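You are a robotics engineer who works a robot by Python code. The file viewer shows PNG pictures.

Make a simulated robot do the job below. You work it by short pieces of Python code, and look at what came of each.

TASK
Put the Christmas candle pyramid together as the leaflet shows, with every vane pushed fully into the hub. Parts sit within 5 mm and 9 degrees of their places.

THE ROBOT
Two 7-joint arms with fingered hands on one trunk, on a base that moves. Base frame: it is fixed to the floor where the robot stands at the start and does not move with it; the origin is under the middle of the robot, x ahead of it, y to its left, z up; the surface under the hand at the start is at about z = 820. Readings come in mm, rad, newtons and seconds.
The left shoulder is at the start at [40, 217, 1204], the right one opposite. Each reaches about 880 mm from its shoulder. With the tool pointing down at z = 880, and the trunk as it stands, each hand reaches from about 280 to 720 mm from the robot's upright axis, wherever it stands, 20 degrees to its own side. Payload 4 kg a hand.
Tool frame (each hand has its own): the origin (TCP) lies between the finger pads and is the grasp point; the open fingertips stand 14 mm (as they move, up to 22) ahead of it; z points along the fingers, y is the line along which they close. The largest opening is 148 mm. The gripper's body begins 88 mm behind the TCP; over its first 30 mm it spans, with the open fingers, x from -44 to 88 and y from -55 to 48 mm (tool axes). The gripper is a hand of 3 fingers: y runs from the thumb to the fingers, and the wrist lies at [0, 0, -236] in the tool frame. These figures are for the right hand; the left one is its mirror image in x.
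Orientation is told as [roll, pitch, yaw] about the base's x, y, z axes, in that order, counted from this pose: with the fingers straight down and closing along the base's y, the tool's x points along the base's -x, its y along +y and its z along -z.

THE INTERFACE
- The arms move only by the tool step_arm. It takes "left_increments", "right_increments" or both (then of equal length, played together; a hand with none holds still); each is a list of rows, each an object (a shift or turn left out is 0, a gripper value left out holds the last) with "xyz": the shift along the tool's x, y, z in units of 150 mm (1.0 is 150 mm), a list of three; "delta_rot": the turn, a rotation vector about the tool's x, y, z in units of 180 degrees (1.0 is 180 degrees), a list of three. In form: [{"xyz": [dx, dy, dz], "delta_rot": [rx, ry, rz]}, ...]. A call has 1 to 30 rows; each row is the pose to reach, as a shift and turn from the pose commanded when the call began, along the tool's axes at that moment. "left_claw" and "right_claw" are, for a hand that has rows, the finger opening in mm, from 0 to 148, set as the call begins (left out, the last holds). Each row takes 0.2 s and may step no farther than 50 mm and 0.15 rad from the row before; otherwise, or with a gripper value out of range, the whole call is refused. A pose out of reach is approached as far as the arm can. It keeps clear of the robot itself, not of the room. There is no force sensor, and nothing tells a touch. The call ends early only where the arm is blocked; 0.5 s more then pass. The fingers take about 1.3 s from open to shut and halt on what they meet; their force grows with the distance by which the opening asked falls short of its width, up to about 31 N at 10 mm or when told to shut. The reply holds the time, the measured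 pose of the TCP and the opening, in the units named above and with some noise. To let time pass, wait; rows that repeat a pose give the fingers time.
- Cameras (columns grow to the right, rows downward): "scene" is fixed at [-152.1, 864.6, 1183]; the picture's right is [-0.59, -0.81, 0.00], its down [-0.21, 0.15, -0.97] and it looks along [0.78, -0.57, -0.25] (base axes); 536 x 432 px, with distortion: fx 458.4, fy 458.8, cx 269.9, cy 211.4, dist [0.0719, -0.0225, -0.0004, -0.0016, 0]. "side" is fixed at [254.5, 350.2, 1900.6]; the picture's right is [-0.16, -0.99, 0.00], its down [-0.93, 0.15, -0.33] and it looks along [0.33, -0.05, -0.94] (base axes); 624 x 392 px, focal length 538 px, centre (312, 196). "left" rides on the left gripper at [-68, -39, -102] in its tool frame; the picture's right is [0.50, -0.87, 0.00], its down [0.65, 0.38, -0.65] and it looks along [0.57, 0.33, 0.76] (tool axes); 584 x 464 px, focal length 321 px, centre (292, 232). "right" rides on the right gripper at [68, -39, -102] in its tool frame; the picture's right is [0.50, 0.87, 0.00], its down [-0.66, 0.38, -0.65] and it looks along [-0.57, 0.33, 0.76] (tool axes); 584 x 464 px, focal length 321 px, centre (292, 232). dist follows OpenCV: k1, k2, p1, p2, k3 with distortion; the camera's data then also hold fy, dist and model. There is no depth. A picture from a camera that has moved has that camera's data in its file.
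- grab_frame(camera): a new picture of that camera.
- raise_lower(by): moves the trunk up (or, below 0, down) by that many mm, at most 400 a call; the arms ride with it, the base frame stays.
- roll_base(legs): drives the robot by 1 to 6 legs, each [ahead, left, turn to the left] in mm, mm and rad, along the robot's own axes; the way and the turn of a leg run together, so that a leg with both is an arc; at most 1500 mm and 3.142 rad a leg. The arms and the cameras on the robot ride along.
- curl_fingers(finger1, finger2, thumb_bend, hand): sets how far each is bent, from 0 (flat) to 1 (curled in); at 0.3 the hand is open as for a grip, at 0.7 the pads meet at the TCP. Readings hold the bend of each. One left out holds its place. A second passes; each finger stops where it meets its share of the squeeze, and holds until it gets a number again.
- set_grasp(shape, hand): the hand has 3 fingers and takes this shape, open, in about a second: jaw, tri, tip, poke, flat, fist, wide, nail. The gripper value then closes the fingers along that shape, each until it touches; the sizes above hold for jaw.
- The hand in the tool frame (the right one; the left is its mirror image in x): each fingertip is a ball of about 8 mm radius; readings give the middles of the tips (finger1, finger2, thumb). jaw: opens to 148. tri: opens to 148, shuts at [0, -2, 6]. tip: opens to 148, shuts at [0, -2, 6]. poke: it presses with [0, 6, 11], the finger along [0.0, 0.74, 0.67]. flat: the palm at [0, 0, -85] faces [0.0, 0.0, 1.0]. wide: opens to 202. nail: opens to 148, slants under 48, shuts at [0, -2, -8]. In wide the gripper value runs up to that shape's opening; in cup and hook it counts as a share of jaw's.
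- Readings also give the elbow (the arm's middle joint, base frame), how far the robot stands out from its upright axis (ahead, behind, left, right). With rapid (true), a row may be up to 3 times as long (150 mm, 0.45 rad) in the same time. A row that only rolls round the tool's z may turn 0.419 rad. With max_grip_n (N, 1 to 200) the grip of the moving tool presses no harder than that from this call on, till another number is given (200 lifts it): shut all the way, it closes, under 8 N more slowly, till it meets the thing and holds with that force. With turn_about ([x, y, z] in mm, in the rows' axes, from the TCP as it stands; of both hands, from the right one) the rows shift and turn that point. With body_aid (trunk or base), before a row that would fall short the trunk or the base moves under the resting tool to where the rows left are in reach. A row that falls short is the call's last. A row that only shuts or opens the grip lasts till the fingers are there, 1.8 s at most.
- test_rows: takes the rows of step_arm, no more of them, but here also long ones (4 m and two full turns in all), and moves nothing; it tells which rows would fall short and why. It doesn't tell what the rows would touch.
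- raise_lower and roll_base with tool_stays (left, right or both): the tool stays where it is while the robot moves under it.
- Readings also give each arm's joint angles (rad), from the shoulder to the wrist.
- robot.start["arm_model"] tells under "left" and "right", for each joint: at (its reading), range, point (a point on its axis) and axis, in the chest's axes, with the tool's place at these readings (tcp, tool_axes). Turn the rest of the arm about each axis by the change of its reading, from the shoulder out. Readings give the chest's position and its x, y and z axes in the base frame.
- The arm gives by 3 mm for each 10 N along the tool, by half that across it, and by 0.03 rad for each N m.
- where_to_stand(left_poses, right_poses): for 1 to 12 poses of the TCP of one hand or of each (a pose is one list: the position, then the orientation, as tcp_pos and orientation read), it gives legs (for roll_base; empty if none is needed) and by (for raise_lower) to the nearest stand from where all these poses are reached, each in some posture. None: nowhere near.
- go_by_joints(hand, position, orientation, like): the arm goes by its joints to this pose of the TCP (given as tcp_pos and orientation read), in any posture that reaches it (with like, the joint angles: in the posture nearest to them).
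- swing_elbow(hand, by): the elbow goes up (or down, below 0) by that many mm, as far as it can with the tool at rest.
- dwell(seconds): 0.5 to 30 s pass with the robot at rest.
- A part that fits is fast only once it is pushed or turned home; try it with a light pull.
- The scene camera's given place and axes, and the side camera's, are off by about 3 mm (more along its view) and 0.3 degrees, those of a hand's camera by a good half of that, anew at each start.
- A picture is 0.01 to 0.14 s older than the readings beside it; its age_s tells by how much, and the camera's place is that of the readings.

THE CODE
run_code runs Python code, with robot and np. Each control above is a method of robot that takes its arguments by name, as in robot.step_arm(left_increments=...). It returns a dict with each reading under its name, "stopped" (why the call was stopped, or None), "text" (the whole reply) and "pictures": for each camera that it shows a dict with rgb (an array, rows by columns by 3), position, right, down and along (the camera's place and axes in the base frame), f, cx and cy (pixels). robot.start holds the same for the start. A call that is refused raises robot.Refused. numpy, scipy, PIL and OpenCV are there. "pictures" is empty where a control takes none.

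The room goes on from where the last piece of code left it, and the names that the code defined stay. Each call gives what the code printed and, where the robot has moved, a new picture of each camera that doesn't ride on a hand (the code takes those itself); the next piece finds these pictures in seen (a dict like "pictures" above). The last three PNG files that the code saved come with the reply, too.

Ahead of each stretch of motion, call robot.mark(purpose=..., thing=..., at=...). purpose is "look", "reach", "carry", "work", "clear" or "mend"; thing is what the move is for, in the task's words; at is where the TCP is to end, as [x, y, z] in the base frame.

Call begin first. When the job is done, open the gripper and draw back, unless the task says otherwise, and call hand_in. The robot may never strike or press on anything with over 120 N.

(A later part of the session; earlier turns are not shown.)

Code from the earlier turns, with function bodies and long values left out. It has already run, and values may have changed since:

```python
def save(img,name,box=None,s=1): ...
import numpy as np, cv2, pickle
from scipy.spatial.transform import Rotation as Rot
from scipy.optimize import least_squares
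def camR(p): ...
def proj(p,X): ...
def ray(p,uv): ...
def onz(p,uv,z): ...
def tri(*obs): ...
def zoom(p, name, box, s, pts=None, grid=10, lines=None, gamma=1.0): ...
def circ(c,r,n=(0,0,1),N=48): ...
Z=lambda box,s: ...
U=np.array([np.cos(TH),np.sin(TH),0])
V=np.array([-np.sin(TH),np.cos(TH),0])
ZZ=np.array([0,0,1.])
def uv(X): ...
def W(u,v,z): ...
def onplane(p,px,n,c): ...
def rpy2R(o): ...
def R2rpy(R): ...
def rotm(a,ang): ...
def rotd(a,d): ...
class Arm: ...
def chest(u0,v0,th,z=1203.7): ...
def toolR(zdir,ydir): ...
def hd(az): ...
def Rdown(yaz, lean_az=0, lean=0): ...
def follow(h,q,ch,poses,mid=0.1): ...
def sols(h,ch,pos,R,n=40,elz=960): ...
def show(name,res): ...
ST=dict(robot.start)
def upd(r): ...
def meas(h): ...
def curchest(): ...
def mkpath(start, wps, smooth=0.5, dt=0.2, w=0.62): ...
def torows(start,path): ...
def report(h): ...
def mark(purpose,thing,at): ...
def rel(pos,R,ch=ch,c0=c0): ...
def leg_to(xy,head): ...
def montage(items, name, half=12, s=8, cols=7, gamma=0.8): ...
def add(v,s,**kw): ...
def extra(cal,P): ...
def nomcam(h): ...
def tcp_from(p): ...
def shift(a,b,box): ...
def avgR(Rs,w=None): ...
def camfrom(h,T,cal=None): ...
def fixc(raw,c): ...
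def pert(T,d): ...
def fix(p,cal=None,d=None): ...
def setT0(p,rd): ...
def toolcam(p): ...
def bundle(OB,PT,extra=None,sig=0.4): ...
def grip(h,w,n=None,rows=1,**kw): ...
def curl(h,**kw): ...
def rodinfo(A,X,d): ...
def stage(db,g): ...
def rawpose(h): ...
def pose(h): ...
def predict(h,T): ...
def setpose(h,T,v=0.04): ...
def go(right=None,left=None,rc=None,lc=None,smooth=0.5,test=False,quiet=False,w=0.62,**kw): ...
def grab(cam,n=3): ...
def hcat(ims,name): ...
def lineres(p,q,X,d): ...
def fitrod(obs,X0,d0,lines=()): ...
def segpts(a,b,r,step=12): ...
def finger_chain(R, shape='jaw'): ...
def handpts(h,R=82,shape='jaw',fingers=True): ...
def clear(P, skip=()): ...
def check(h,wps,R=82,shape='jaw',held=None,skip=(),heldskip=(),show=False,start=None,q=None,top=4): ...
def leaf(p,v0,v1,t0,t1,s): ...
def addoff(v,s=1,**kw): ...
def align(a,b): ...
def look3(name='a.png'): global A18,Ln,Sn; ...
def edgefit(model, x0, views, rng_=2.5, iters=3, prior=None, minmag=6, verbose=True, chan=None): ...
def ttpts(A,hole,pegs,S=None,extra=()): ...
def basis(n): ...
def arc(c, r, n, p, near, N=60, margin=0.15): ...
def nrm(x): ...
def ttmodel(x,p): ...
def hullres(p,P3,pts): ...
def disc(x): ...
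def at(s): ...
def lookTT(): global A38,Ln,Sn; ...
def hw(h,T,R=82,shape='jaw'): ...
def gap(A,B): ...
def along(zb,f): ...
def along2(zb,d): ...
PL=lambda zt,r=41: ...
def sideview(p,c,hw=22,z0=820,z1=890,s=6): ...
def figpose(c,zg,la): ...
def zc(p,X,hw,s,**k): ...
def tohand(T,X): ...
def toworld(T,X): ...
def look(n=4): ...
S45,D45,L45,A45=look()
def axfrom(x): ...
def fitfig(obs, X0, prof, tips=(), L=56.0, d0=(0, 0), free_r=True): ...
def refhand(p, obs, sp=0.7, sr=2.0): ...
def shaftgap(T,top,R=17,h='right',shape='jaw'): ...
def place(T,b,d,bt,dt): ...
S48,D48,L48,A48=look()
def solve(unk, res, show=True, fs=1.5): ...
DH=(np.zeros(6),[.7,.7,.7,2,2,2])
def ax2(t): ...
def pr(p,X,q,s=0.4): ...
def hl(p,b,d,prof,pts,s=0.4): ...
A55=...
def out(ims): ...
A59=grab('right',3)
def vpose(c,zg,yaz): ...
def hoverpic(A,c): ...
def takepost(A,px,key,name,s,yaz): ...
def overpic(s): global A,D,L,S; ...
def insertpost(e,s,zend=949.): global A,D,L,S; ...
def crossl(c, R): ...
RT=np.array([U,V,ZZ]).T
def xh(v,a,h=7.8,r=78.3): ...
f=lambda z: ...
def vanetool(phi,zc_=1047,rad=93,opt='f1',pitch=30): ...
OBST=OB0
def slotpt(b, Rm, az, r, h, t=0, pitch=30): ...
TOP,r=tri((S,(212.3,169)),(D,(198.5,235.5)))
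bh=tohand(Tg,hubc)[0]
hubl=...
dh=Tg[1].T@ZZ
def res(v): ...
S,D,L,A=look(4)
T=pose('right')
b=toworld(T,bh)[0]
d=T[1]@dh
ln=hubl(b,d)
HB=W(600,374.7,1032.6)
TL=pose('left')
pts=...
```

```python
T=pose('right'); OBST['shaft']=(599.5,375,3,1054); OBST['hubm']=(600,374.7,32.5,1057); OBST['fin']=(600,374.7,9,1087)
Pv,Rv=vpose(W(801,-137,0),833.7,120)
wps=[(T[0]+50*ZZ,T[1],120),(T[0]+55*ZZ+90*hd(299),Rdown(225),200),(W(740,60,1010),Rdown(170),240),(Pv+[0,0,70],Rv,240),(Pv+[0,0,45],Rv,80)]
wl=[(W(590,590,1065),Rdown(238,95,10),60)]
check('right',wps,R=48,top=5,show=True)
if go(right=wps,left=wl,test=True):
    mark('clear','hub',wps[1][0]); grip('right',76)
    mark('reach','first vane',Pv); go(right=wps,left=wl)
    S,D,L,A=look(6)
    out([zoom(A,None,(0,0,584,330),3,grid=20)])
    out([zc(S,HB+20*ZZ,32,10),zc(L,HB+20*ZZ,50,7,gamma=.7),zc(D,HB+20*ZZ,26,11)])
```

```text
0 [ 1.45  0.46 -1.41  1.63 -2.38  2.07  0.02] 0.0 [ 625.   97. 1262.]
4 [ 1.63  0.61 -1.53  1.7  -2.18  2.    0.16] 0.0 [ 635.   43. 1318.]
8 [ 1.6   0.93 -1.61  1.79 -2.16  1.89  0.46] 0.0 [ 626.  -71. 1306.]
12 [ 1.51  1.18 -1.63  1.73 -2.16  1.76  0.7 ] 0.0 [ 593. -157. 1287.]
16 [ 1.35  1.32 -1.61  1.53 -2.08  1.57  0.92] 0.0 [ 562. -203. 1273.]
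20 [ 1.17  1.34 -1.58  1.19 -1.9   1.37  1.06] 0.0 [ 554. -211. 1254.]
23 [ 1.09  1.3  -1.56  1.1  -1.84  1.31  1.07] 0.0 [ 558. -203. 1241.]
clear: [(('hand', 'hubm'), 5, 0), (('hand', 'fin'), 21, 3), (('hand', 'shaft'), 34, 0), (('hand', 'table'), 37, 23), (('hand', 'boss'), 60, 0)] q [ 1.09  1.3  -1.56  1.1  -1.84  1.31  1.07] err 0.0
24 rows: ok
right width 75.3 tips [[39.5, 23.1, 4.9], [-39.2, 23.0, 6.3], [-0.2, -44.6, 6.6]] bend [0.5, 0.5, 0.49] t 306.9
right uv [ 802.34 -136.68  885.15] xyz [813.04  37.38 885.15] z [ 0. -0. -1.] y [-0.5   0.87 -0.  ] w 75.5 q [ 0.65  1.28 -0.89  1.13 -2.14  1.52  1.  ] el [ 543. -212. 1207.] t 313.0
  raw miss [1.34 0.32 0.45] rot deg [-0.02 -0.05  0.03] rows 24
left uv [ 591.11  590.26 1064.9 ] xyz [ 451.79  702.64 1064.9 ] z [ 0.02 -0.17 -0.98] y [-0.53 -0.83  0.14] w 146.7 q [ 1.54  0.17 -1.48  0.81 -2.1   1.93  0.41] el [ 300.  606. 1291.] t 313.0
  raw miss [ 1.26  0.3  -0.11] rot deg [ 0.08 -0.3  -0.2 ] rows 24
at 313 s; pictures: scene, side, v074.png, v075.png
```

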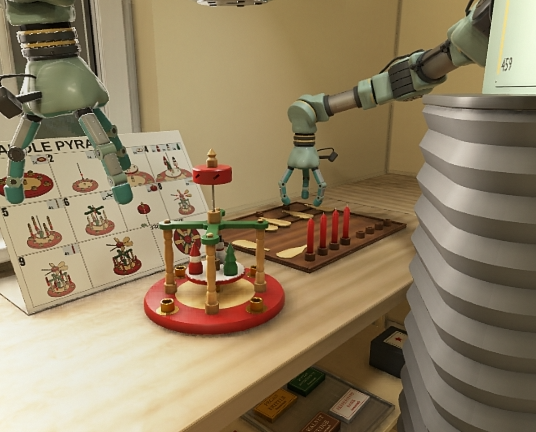

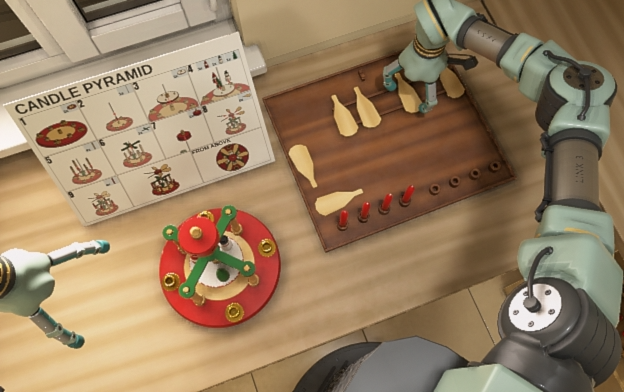

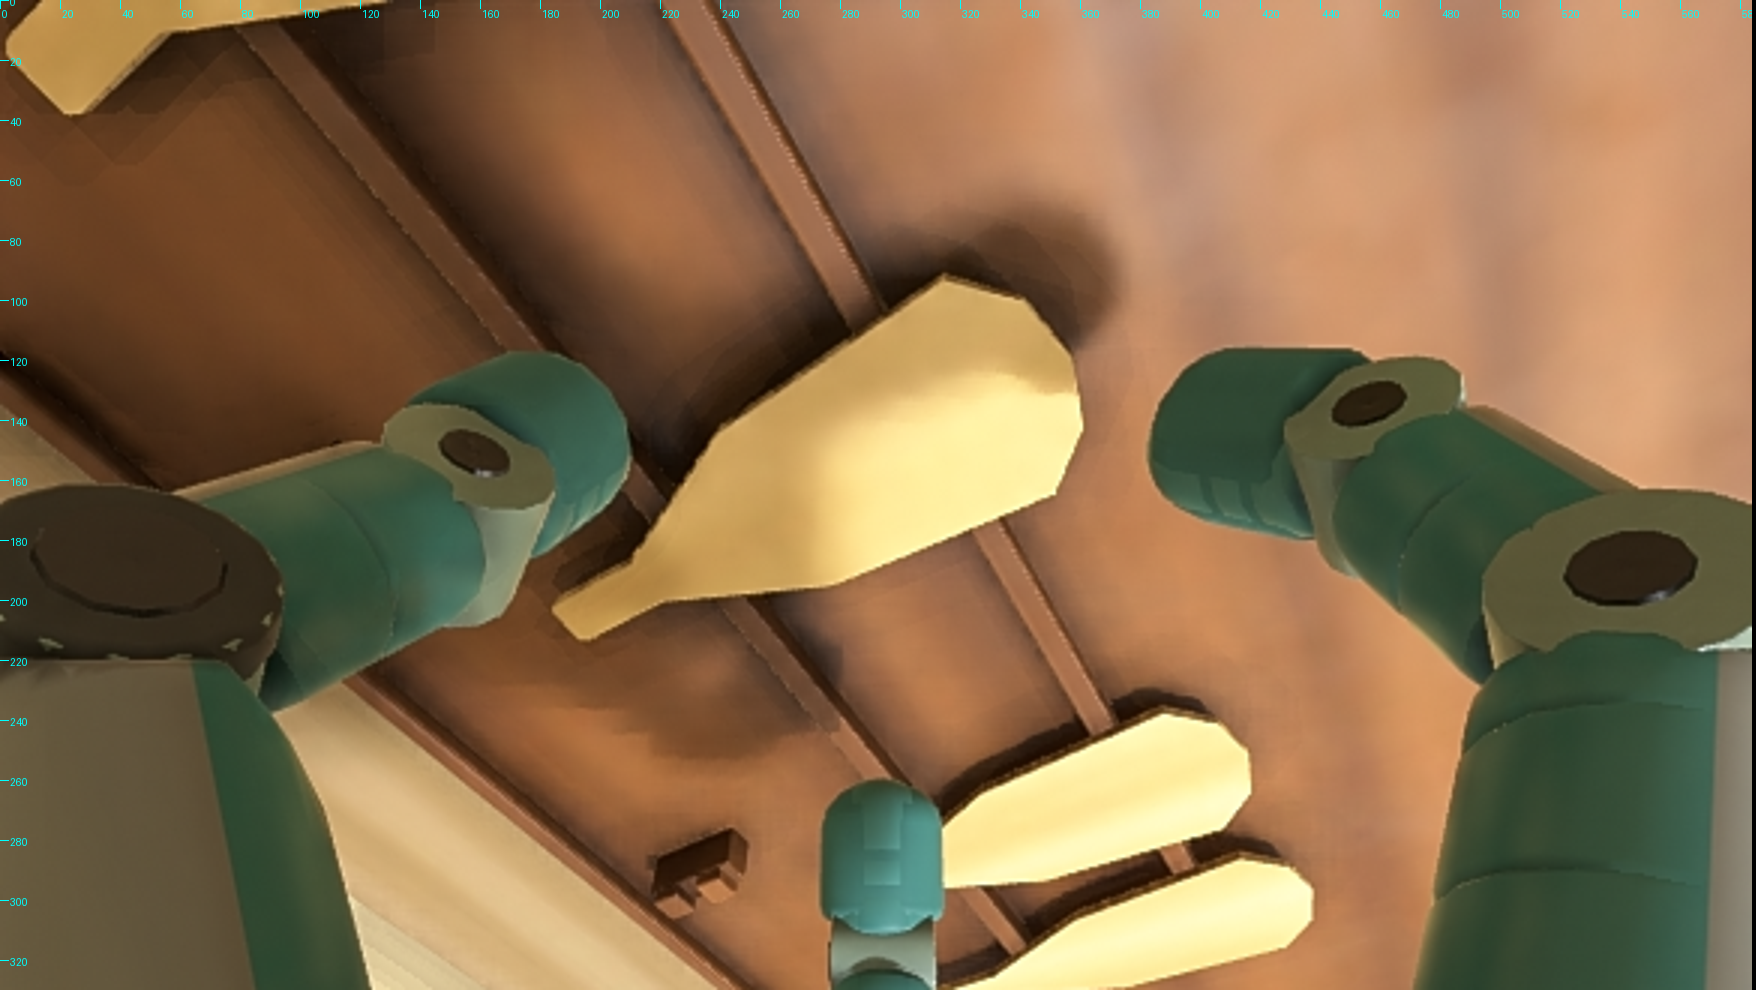

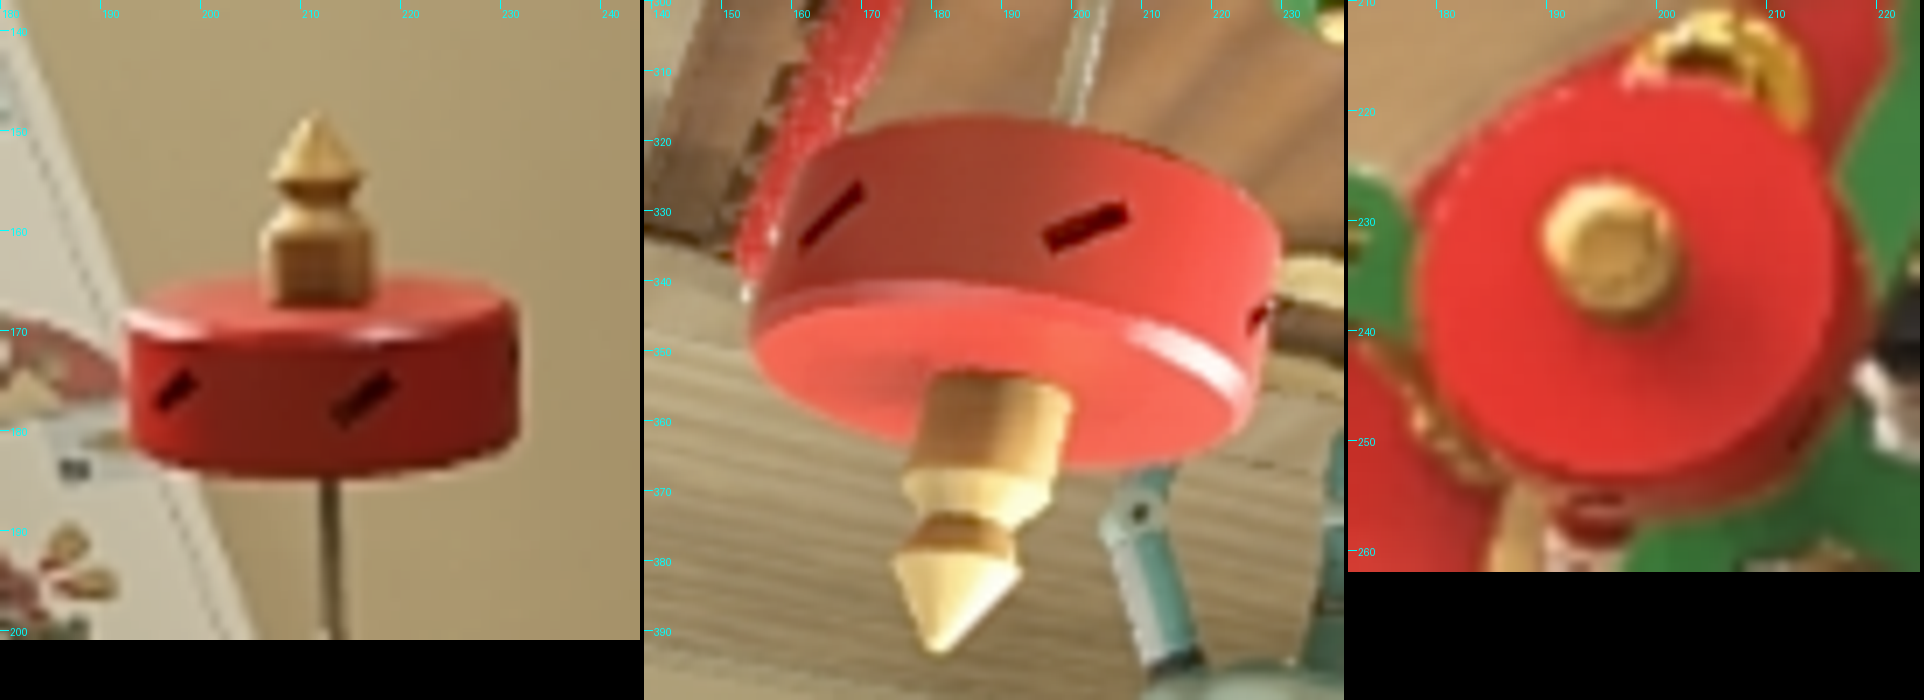

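```python
AV3=A; DV3=D; SV3=S; LV3=L
out([zoom(A,None,(175,80,375,225),9,grid=10)])
out([zoom(A,None,(176,175,236,220),14,grid=5,gamma=.8),zoom(A,None,(0,0,80,50),12,grid=10,gamma=.8)])
```

```text
at 313 s; pictures: v076.png, v077.png
```

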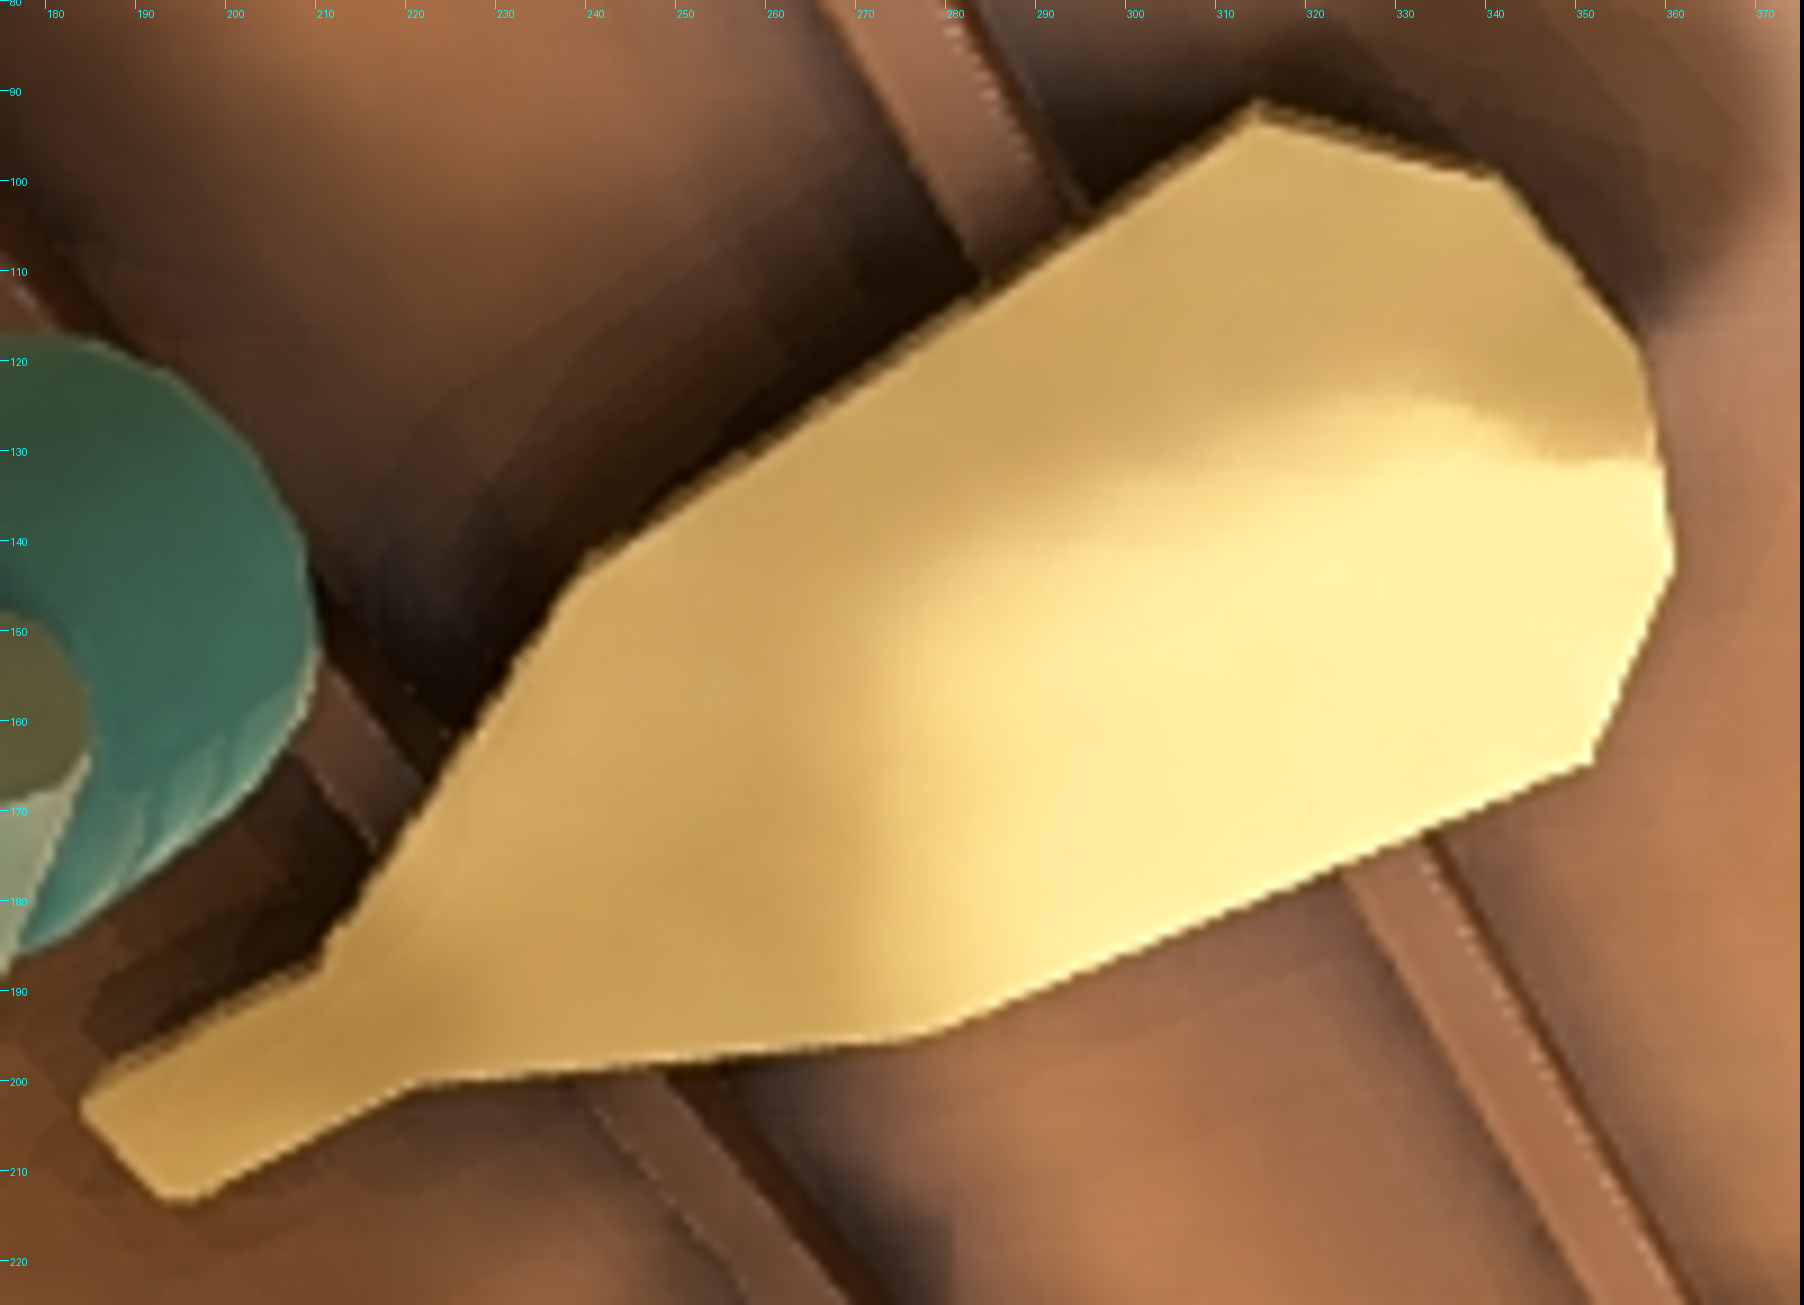

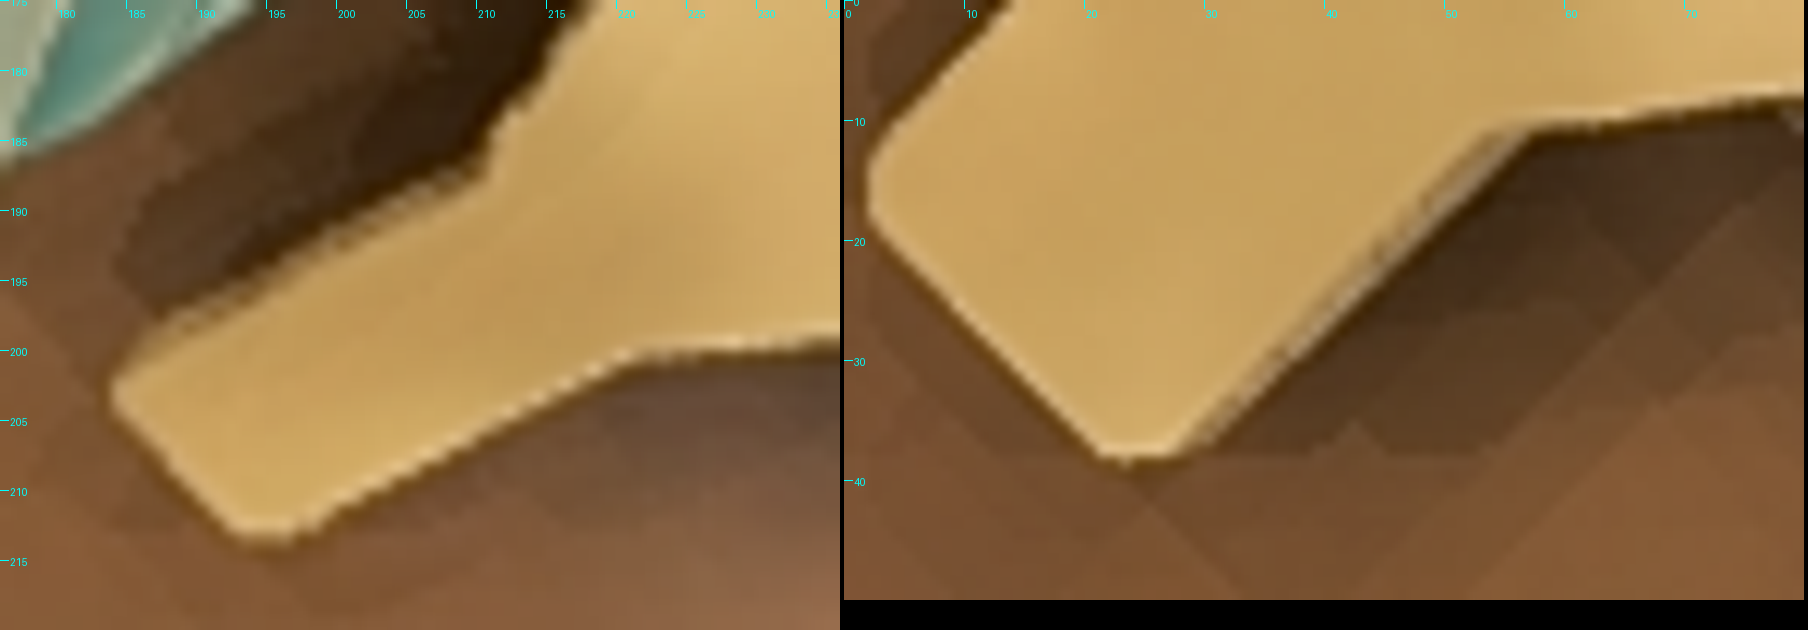

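```python
cp=[(183.8,203.7),(184.3,201.9),(210.5,187.8),(239.5,144),(314.7,93.6),(341.5,99.8),(357.3,119),(361,142.7),(351.7,164.7),(277.5,195.2),(221,200.6),(196.7,213.3),(193,213.3)]
for z in (835,):
    X=np.array([uv(onz(A,q,z)) for q in cp]); o=(X[0]+X[-1])/2; ax=X[6]-o; ax/=np.linalg.norm(ax); ay=np.cross([0,0,1],ax)
    print(o,ax); print(np.c_[(X-o)@ax,(X-o)@ay].round(1).tolist())
print('rails',[uv(onz(A,q,832.5)).round(1) for q in ((268.5,81),(284.5,110),(280,81),(293,104),(324,177),(333,172.5),(239,200.5),(248.5,199.5))])
from scipy.ndimage import map_coordinates, gaussian_filter1d
def keyimg(p,kind):
    im=p['rgb'].astype(float)
    if kind=='lum': return im@[.3,.55,.15]
    if kind=='g': return im[...,1]
    if kind=='r': return im[...,0]
    if kind=='red': return 255*(im[...,0]-im[...,1])/(im.sum(2)+30)
    if kind=='notblue': return im[...,0]-im[...,2]
def snap(img,q,nrm,rng_=2.5,sign=-1,minmag=6):
    # strongest step of the given sign along the outward normal; returns offsets and sizes
    t=np.arange(-rng_-1,rng_+1.01,0.25); tg=np.c_[-nrm[:,1],nrm[:,0]]; pr_=0
    for s_ in (-0.7,0,0.7):
        P=q[:,None]+t[None,:,None]*nrm[:,None]+s_*tg[:,None]; pr_=pr_+map_coordinates(img,[P[...,1]-.5,P[...,0]-.5],order=1,mode='nearest')/3
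    g=gaussian_filter1d(pr_,2,axis=1,order=1)*4; g=np.abs(g) if sign==0 else g*sign; g[:,:4]=0; g[:,-4:]=0
    i=g.argmax(1); k=np.arange(len(q)); a,b,c=g[k,i-1],g[k,i],g[k,np.minimum(i+1,len(t)-1)]; off=t[i]+0.25*0.5*(a-c)/np.where(np.abs(a-2*b+c)>1e-9,a-2*b+c,-1)
    return off,(b>minmag)&(i>4)&(i<len(t)-5)
```

```text
[ 874.74 -135.77  835.  ] [-1. -0.  0.]
[[0.1, 4.0], [1.2, 4.9], [20.6, 4.8], [50.2, 17.9], [94.5, 20.7], [104.0, 12.0], [106.8, 0.0], [103.7, -12.2], [94.7, -21.4], [50.4, -18.2], [20.2, -5.1], [1.9, -5.1], [-0.1, -4.0]]
rails [array([ 796.1, -171.3,  832.5]), array([ 796.5, -156.4,  832.5]), array([ 791.6, -168.7,  832.5]), array([ 791.6, -156.9,  832.5]), array([ 796.5, -113.8,  832.5]), array([ 791. , -113.9,  832.5]), array([ 846.8, -124.3,  832.5]), array([ 841.5, -122.2,  832.5])]
at 313 s; pictures: none, as the robot has not moved
```

```python
VH=np.array([(0,4),(1.3,5),(20.4,5),(50.3,18.05),(94.6,21.05),(103.85,12.1),(106.8,0)])
VO=np.r_[VH,VH[-2::-1]*[1,-1]]   # closed outline, x from the tang's tip
VTH=2.6
def vane3(Tv,z=0,s=1): return np.c_[VO*s,np.full(len(VO),z)]@Tv[1].T+Tv[0]   # Tv: origin on the top face at the tang's tip; columns: along, across, up
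def vlines(Tv): 
    a=vane3(Tv); return [np.r_[a,a[:1]]]
def vT(o,az):
    x=hd(az); return (np.array(o,float),np.array([x,np.cross(ZZ,x),ZZ]).T)
def vedges(p,Tv,rng_=2.5,kind='lum',mask=None,step=3.,s=1,minmag=5,xr=(-1,200)):
    X=vane3(Tv,0,s); Q=proj(p,X); img=keyimg(p,kind); cen=Q.mean(0); out_=[]
    area=np.sum(Q[:,0]*np.roll(Q[:,1],-1)-Q[:,1]*np.roll(Q[:,0],-1)); sg=np.sign(area)
    for i in range(len(X)):
        j=(i+1)%len(X); L_=np.linalg.norm(Q[j]-Q[i])
        if L_<5: continue
        t=np.linspace(2/L_,1-2/L_,max(int(L_/step),2)); q=Q[i]+np.outer(t,Q[j]-Q[i]); d=(Q[j]-Q[i])/L_; nr=np.tile(sg*np.array([d[1],-d[0]]),(len(q),1))
        xs=VO[i,0]+t*(VO[j,0]-VO[i,0])
        off,ok=snap(img,q,nr,rng_,-1,minmag); ok&=(q[:,0]>3)&(q[:,1]>3)&(q[:,0]<img.shape[1]-3)&(q[:,1]<img.shape[0]-3)&(xs>xr[0])&(xs<xr[1])
        # the inside must look like the vane's wood
        qi=np.clip((q-2.0*nr+off[:,None]*nr).astype(int),0,[img.shape[1]-1,img.shape[0]-1]); col=p['rgb'][qi[:,1],qi[:,0]].astype(float)
        qo=np.clip((q+2.5*nr+off[:,None]*nr).astype(int),0,[img.shape[1]-1,img.shape[0]-1]); co=p['rgb'][qo[:,1],qo[:,0]].astype(float)
        ok&=(col[:,0]>=col[:,1]-3)&(col[:,1]>col[:,2])&(col[:,1]>0.62*col[:,0])&(co[:,1]<co[:,0]+2)
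        if mask is not None: ok&=mask(q)
        out_+=[(i,*(qq+o*nn)) for qq,o,nn,k in zip(q,off,nr,ok) if k]
    return np.array(out_).reshape(-1,3)
def vres(p,Tv,E,s=1,sig=0.35):
    if len(E)==0: return np.zeros(0)
    Q=proj(p,vane3(Tv,0,s)); i=E[:,0].astype(int); a=Q[i]; d=Q[(i+1)%len(Q)]-a; d/=np.linalg.norm(d,axis=1)[:,None]
    return ((E[:,1]-a[:,0])*d[:,1]-(E[:,2]-a[:,1])*d[:,0])/sig/np.sqrt(max(1,len(E)/25))
def pertd(T,x): return (T[0]+RT@x[:3],Rot.from_rotvec(RT@np.radians(x[3:])).as_matrix()@T[1])
Tv=vT(W(874.74,-135.77,835),180); views=[AV3,A55,A59,D45,D48]; x=np.zeros(6); sc=1; ds=[np.zeros(6)]*3
for rg in (3,2,1.5):
    Es=[vedges(fix(p,None,ds[i]) if i<3 else p,pertd(Tv,x),rg if i<3 else 1.5,s=sc) for i,p in enumerate(views)]
    def res(v): return [vres(fix(p,None,v['d%d'%i]) if i<3 else p,pertd(Tv,v['x']),E,v['s']) for i,(p,E) in enumerate(zip(views,Es))]
    v=solve({'x':(np.zeros(6),[5,5,5,.5,.5,3]),'s':(1.,0.03),'d0':DH,'d1':DH,'d2':DH},res,show=False); x=v['x']; sc=v['s']; ds=[v['d%d'%i] for i in range(3)]
    print([len(E) for E in Es],x.round(2),round(sc,4),[np.sqrt((r**2).mean()).round(2) for r in res(v)],[d[:3].round(1) for d in ds])
Tq=pertd(Tv,x)
out([zoom(fix(A55,None,ds[1]),None,(340,0,584,170),4,lines=[vane3(Tq,0,sc)]),zc(D45,Tq[0]-50*U,28,12,lines=[vane3(Tq,0,sc)])])
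```

```text
[145, 73, 95, 32, 32] [ 0.45 -1.88 -0.86 -1.35  0.01  0.01] 1.0074 [np.float64(0.57), np.float64(1.13), np.float64(0.77), np.float64(0.44), np.float64(0.37)] [array([ 0.1, -1.8, -1. ]), array([-0.7,  2.4,  3.5]), array([-0.6, -1.8, -0.5])]
[145, 71, 116, 32, 32] [ 0.39 -1.91 -0.93 -1.48  0.06  0.  ] 1.0065 [np.float64(0.55), np.float64(0.92), np.float64(0.61), np.float64(0.44), np.float64(0.37)] [array([ 0.1, -1.7, -1.2]), array([-0.3,  1.7,  2.3]), array([-0.8, -1.8, -0.2])]
[138, 72, 114, 32, 32] [ 0.18 -1.74 -0.99 -2.32  0.26  0.11] 1.0054 [np.float64(0.45), np.float64(0.46), np.float64(0.54), np.float64(0.41), np.float64(0.34)] [array([ 0. , -1.4, -1.7]), array([-0.2,  0.9,  1.2]), array([-1.1, -1.1,  0. ])]
at 313 s; pictures: v078.png
```

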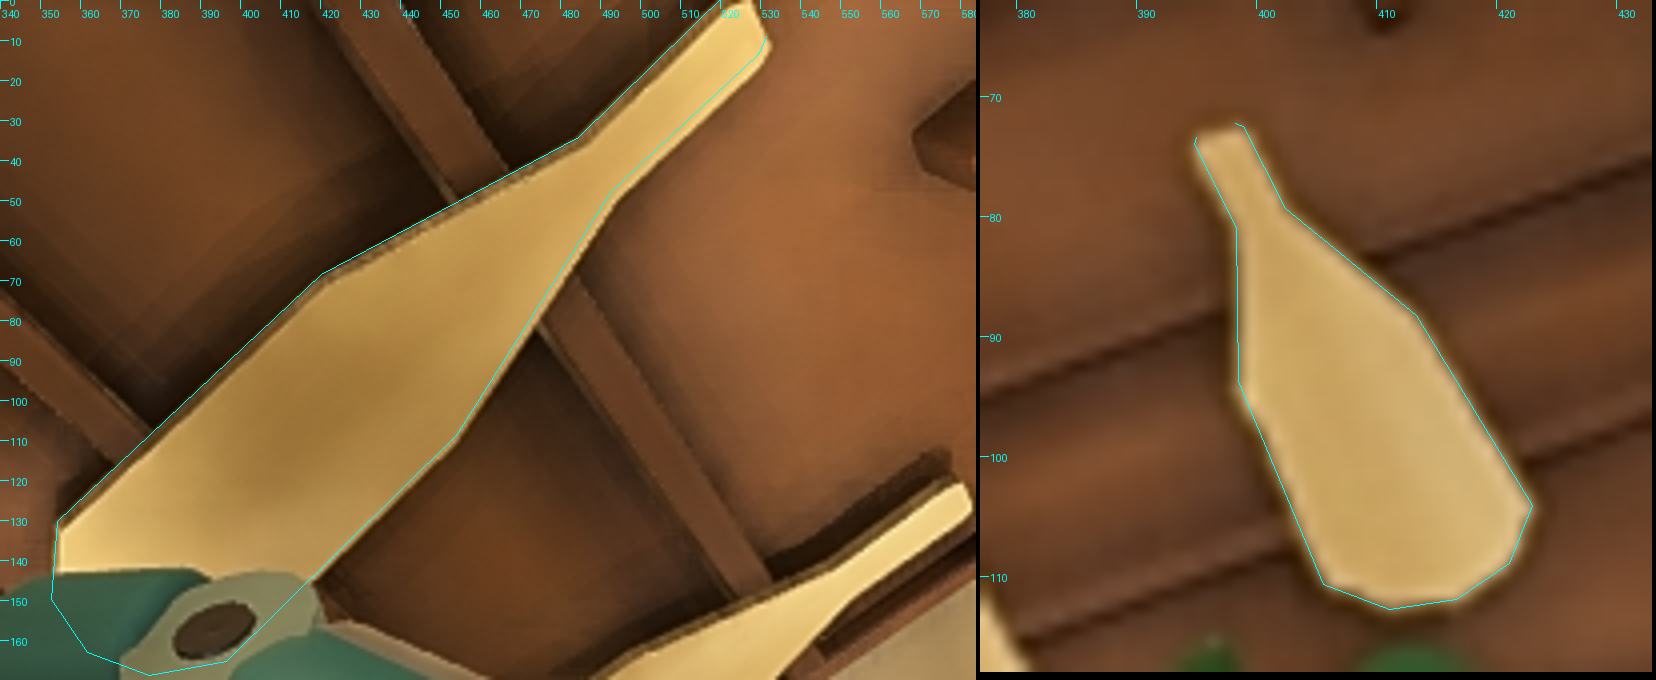

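```python
def res(v):
    X=vane3(pertd(Tv,v['x']),0,v['s']); a=fix(AV3,None,v['d0']); b=fix(A55,None,v['d1'])
    return [pr(a,X[i],q) for i,q in zip(range(13),cp)]+[pr(b,X[i],q,0.6) for i,q in ((8,(354.5,133)),(9,(421.5,71)),(10,(485.5,37)),(2,(494.5,50.5)),(3,(453.5,109.5)))]+[vres(p,pertd(Tv,v['x']),E,v['s']) for p,E in zip(views[3:],Es[3:])]
v=solve({'x':(np.zeros(6),[5,5,5,.2,.2,3]),'s':(1.,0.03),'d0':DH,'d1':DH},res,show=False); x=v['x']; sc=v['s']; ds=[v['d0'],v['d1'],np.zeros(6)]
print(x.round(2),sc,[uv(d[:3]).round(1) for d in ds])
for rg in (2,1.5):
    Es=[vedges(fix(p,None,ds[i]) if i<3 else p,pertd(Tv,x),(rg if i<2 else 2*rg) if i<3 else 1.5,s=sc) for i,p in enumerate(views)]
    def res(v): return [vres(fix(p,None,v['d%d'%i]) if i<3 else p,pertd(Tv,v['x']),E,v['s']) for i,(p,E) in enumerate(zip(views,Es))]
    v=solve({'x':(np.zeros(6),[5,5,5,.2,.2,3]),'s':(1.,0.03),'d0':DH,'d1':DH,'d2':DH},res,show=False); x=v['x']; sc=v['s']; ds=[v['d%d'%i] for i in range(3)]
    print([len(E) for E in Es],x.round(2),round(sc,4),[np.sqrt((r**2).mean()).round(2) for r in res(v)],[uv(d[:3]).round(1) for d in ds])
Tq=pertd(Tv,x)
out([zoom(fix(A55,None,ds[1]),None,(340,0,584,170),4,lines=[vane3(Tq,0,sc),vane3(Tq,-2.6,sc)]),zoom(fix(A59,None,ds[2]),None,(340,0,584,170),4,lines=[vane3(Tq,0,sc)])])
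```

```text
[-0.18 -1.53 -0.21 -0.07  0.02  0.14] 1.0046067717359093 [array([-0.6, -1.9,  0.4]), array([ 0.4,  0.6, -0.1]), array([0., 0., 0.])]
[145, 120, 120, 32, 32] [-0.24 -1.59 -0.09 -0.29  0.15 -0.01] 1.0049 [np.float64(0.51), np.float64(0.2), np.float64(1.77), np.float64(0.5), np.float64(0.43)] [array([-0.7, -1.5,  0. ]), array([0.2, 1.2, 0.2]), array([-0. , -0. , -0.2])]
[140, 133, 102, 32, 32] [-0.33 -1.48 -0.01 -0.07  0.21  0.05] 1.0046 [np.float64(0.37), np.float64(0.21), np.float64(0.49), np.float64(0.51), np.float64(0.45)] [array([-0.8, -1.5,  0.2]), array([0.1, 0.9, 0.1]), array([ 0. ,  0.3, -0.4])]
at 313 s; pictures: v079.png
```

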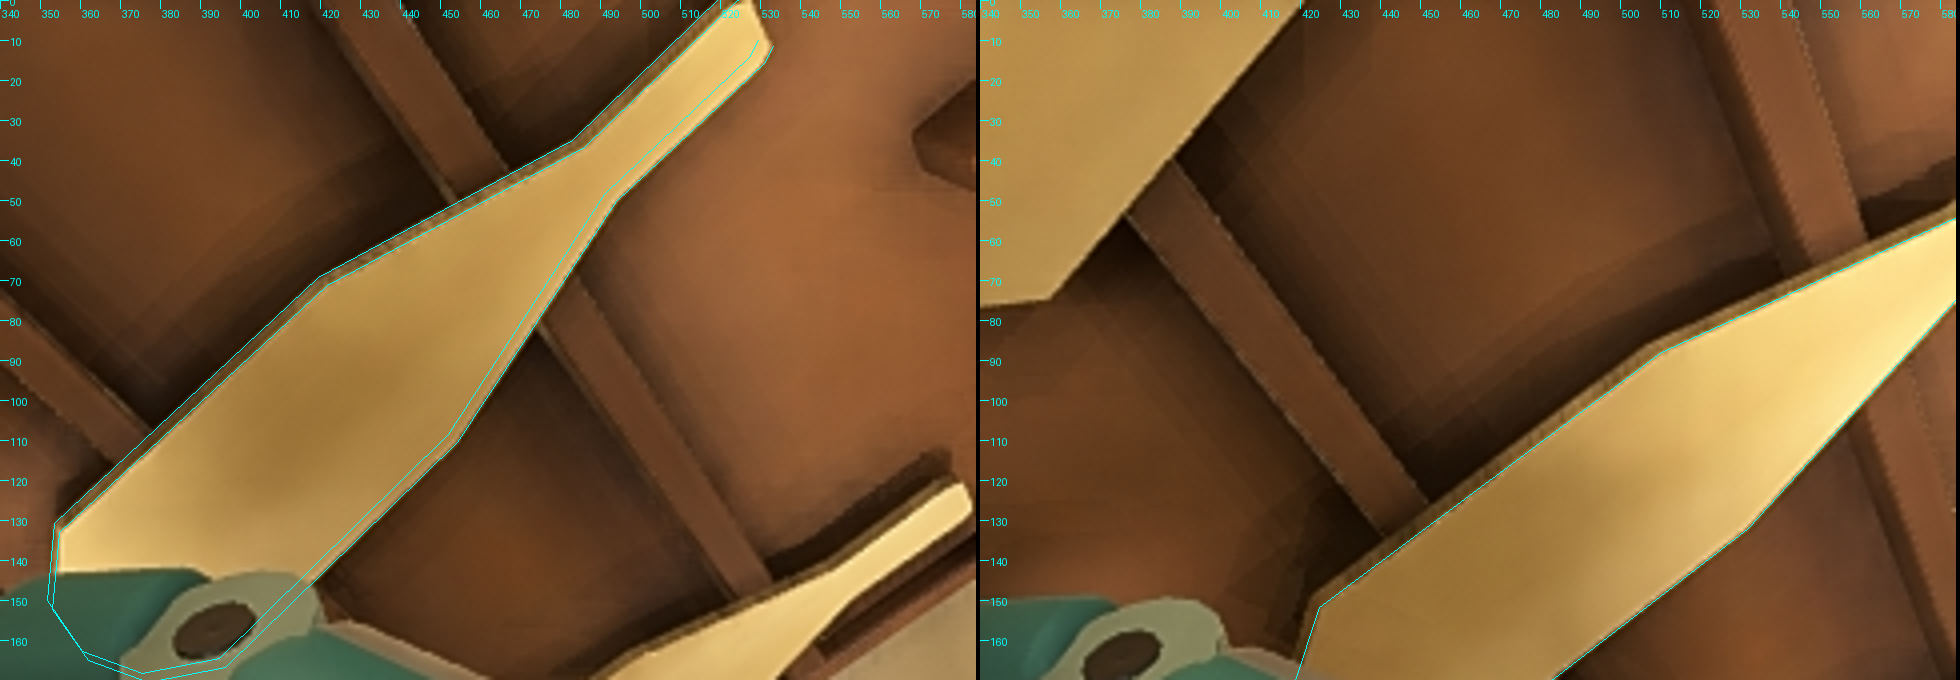

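```python
VH=VH*sc; VO=np.r_[VH,VH[-2::-1]*[1,-1]]
Tvane=pertd(Tv,x); setpose('right',fix(AV3,None,ds[0])['T'],0.1)
cc=Tvane[0]+79*Tvane[1][:,0]; print(uv(cc))
Pv,Rv=vpose(cc,833.6,120)
go(right=[(Pv+[0,0,12],Rv,70),(Pv,Rv,35)],rc=66)
A0=grab('right',4); print(ST['right_fingertips'])
out([zoom(A0,None,(120,90,460,300),5,lines=vlines(Tvane))])
```

```text
[ 795.41 -137.32  835.27]
right uv [ 795.45 -136.14  840.27] xyz [806.19  36.44 840.27] z [-0. -0. -1.] y [-0.5   0.87  0.  ] w 66.2 q [ 0.59  1.21 -0.89  1.06 -2.12  1.42  1.01] el [ 541. -201. 1183.] t 314.6
  raw miss [0.06 2.04 1.16] rot deg [-0.    0.08 -0.04] rows 7
[[36.3, 19.6, 6.0], [-35.0, 20.4, 5.6], [-0.2, -41.0, 6.0]]
at 315 s; pictures: scene, side, v080.png
```

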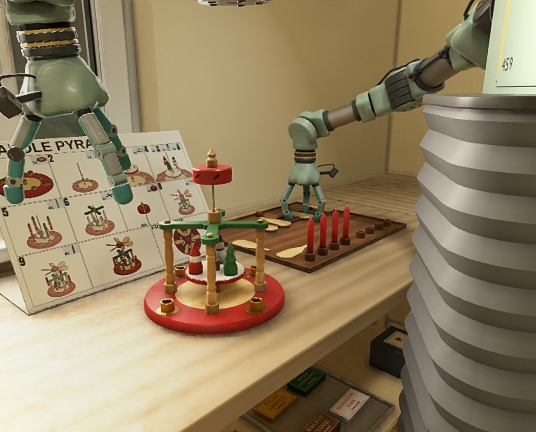

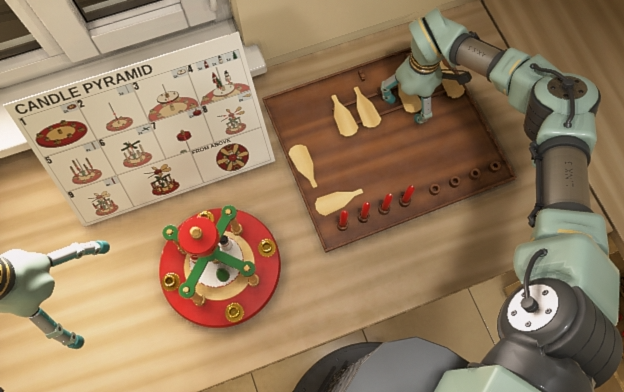

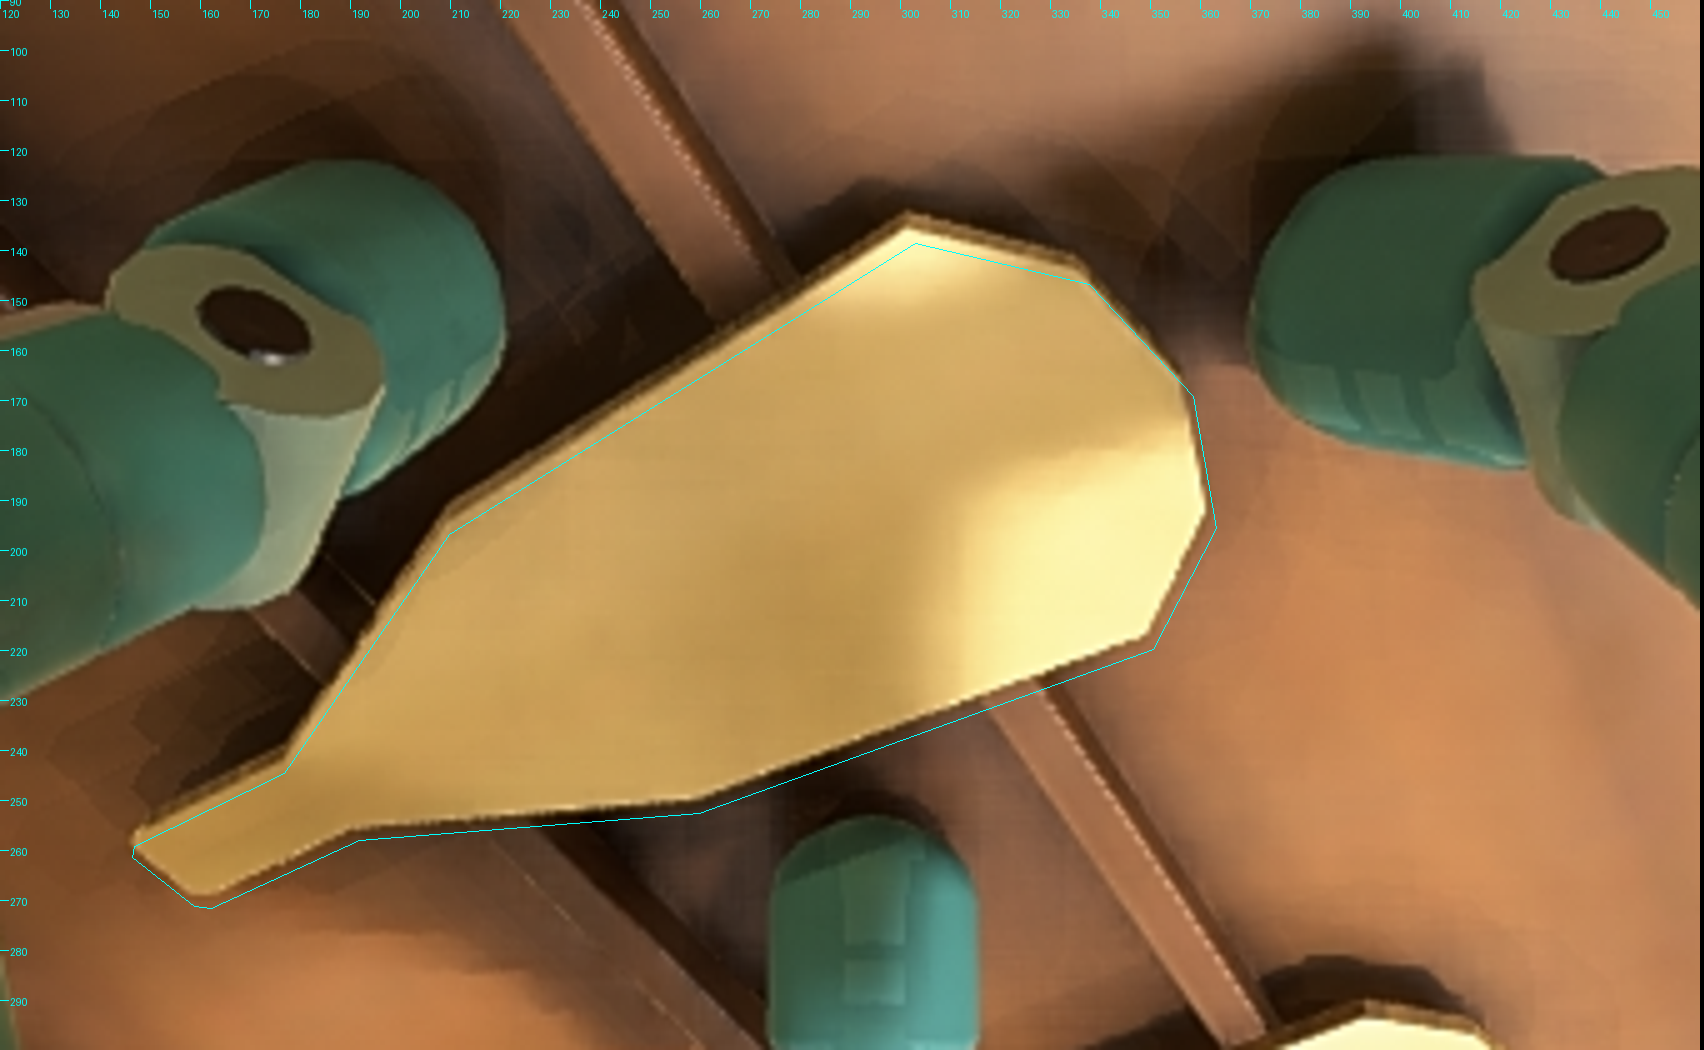

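```python
def inv(T): return (-T[1].T@T[0],T[1].T)
def mul(a,b): return (a[0]+a[1]@b[0],a[1]@b[1])
def pertl(T,x): return mul(T,(np.array(x[:3]),Rot.from_rotvec(np.radians(x[3:])).as_matrix()))
def vaneinhand(A,Th0,rgs=(5,3,1.5,1.2),prior=(3,3,3,5,5,5),mask=None,verbose=True,kind='lum'):
    # pose of the vane in the tool frame from one hand picture
    tc={**A,**toolcam(A)}; Tc=pertl(Th0,[70,0,0,0,0,0]); x=np.zeros(6); back=lambda x:pertl(pertl(Tc,x),[-70,0,0,0,0,0])
    for rg in rgs:
        E=vedges(tc,back(x),rg,mask=mask,kind=kind)
        s=least_squares(lambda x:np.r_[vres(tc,back(x),E),x/np.array(prior)],x,loss='soft_l1',f_scale=0.5); x=s.x
    Th=back(x); r=vres(tc,Th,E,sig=1)*np.sqrt(max(1,len(E)/25)); sd=np.sqrt(np.diag(np.linalg.inv(s.jac.T@s.jac)))
    if verbose: print('edges',len(E),'rms px',np.sqrt((r**2).mean()).round(2),'tang tip',Th[0].round(1),'x=84 at',(Th[0]+84*Th[1][:,0]).round(1),'along',Th[1][:,0].round(3),'up',Th[1][:,2].round(3),'sd',sd.round(2))
    return Th,E,tc
Th,E,tc=vaneinhand(A0,mul(inv(A0['T']),Tvane))
r=vres(tc,Th,E,sig=1)*np.sqrt(max(1,len(E)/25)); print([(i,r[E[:,0]==i].mean().round(2)) for i in range(13) if (E[:,0]==i).any()])
print('implied TCP z',835+(Th[0]+70*Th[1][:,0])[2])
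out([zoom(tc,None,(120,90,460,300),5,lines=vlines(Th))])
```

```text
edges 170 rms px 0.24 tang tip [-67.8 -41.2   6.3] x=84 at [5.1 0.6 6.2] along [ 0.87  0.5  -0.  ] up [-0.  0. -1.] sd [0.12 0.28 0.51 0.55 0.36 0.23]
[(1, np.float64(-0.01)), (2, np.float64(0.34)), (3, np.float64(-0.14)), (4, np.float64(0.18)), (5, np.float64(0.04)), (6, np.float64(-0.14)), (7, np.float64(-0.11)), (8, np.float64(0.03)), (9, np.float64(0.02)), (10, np.float64(0.01)), (12, np.float64(-0.23))]
implied TCP z 841.2061557013085
at 315 s; pictures: v081.png
```

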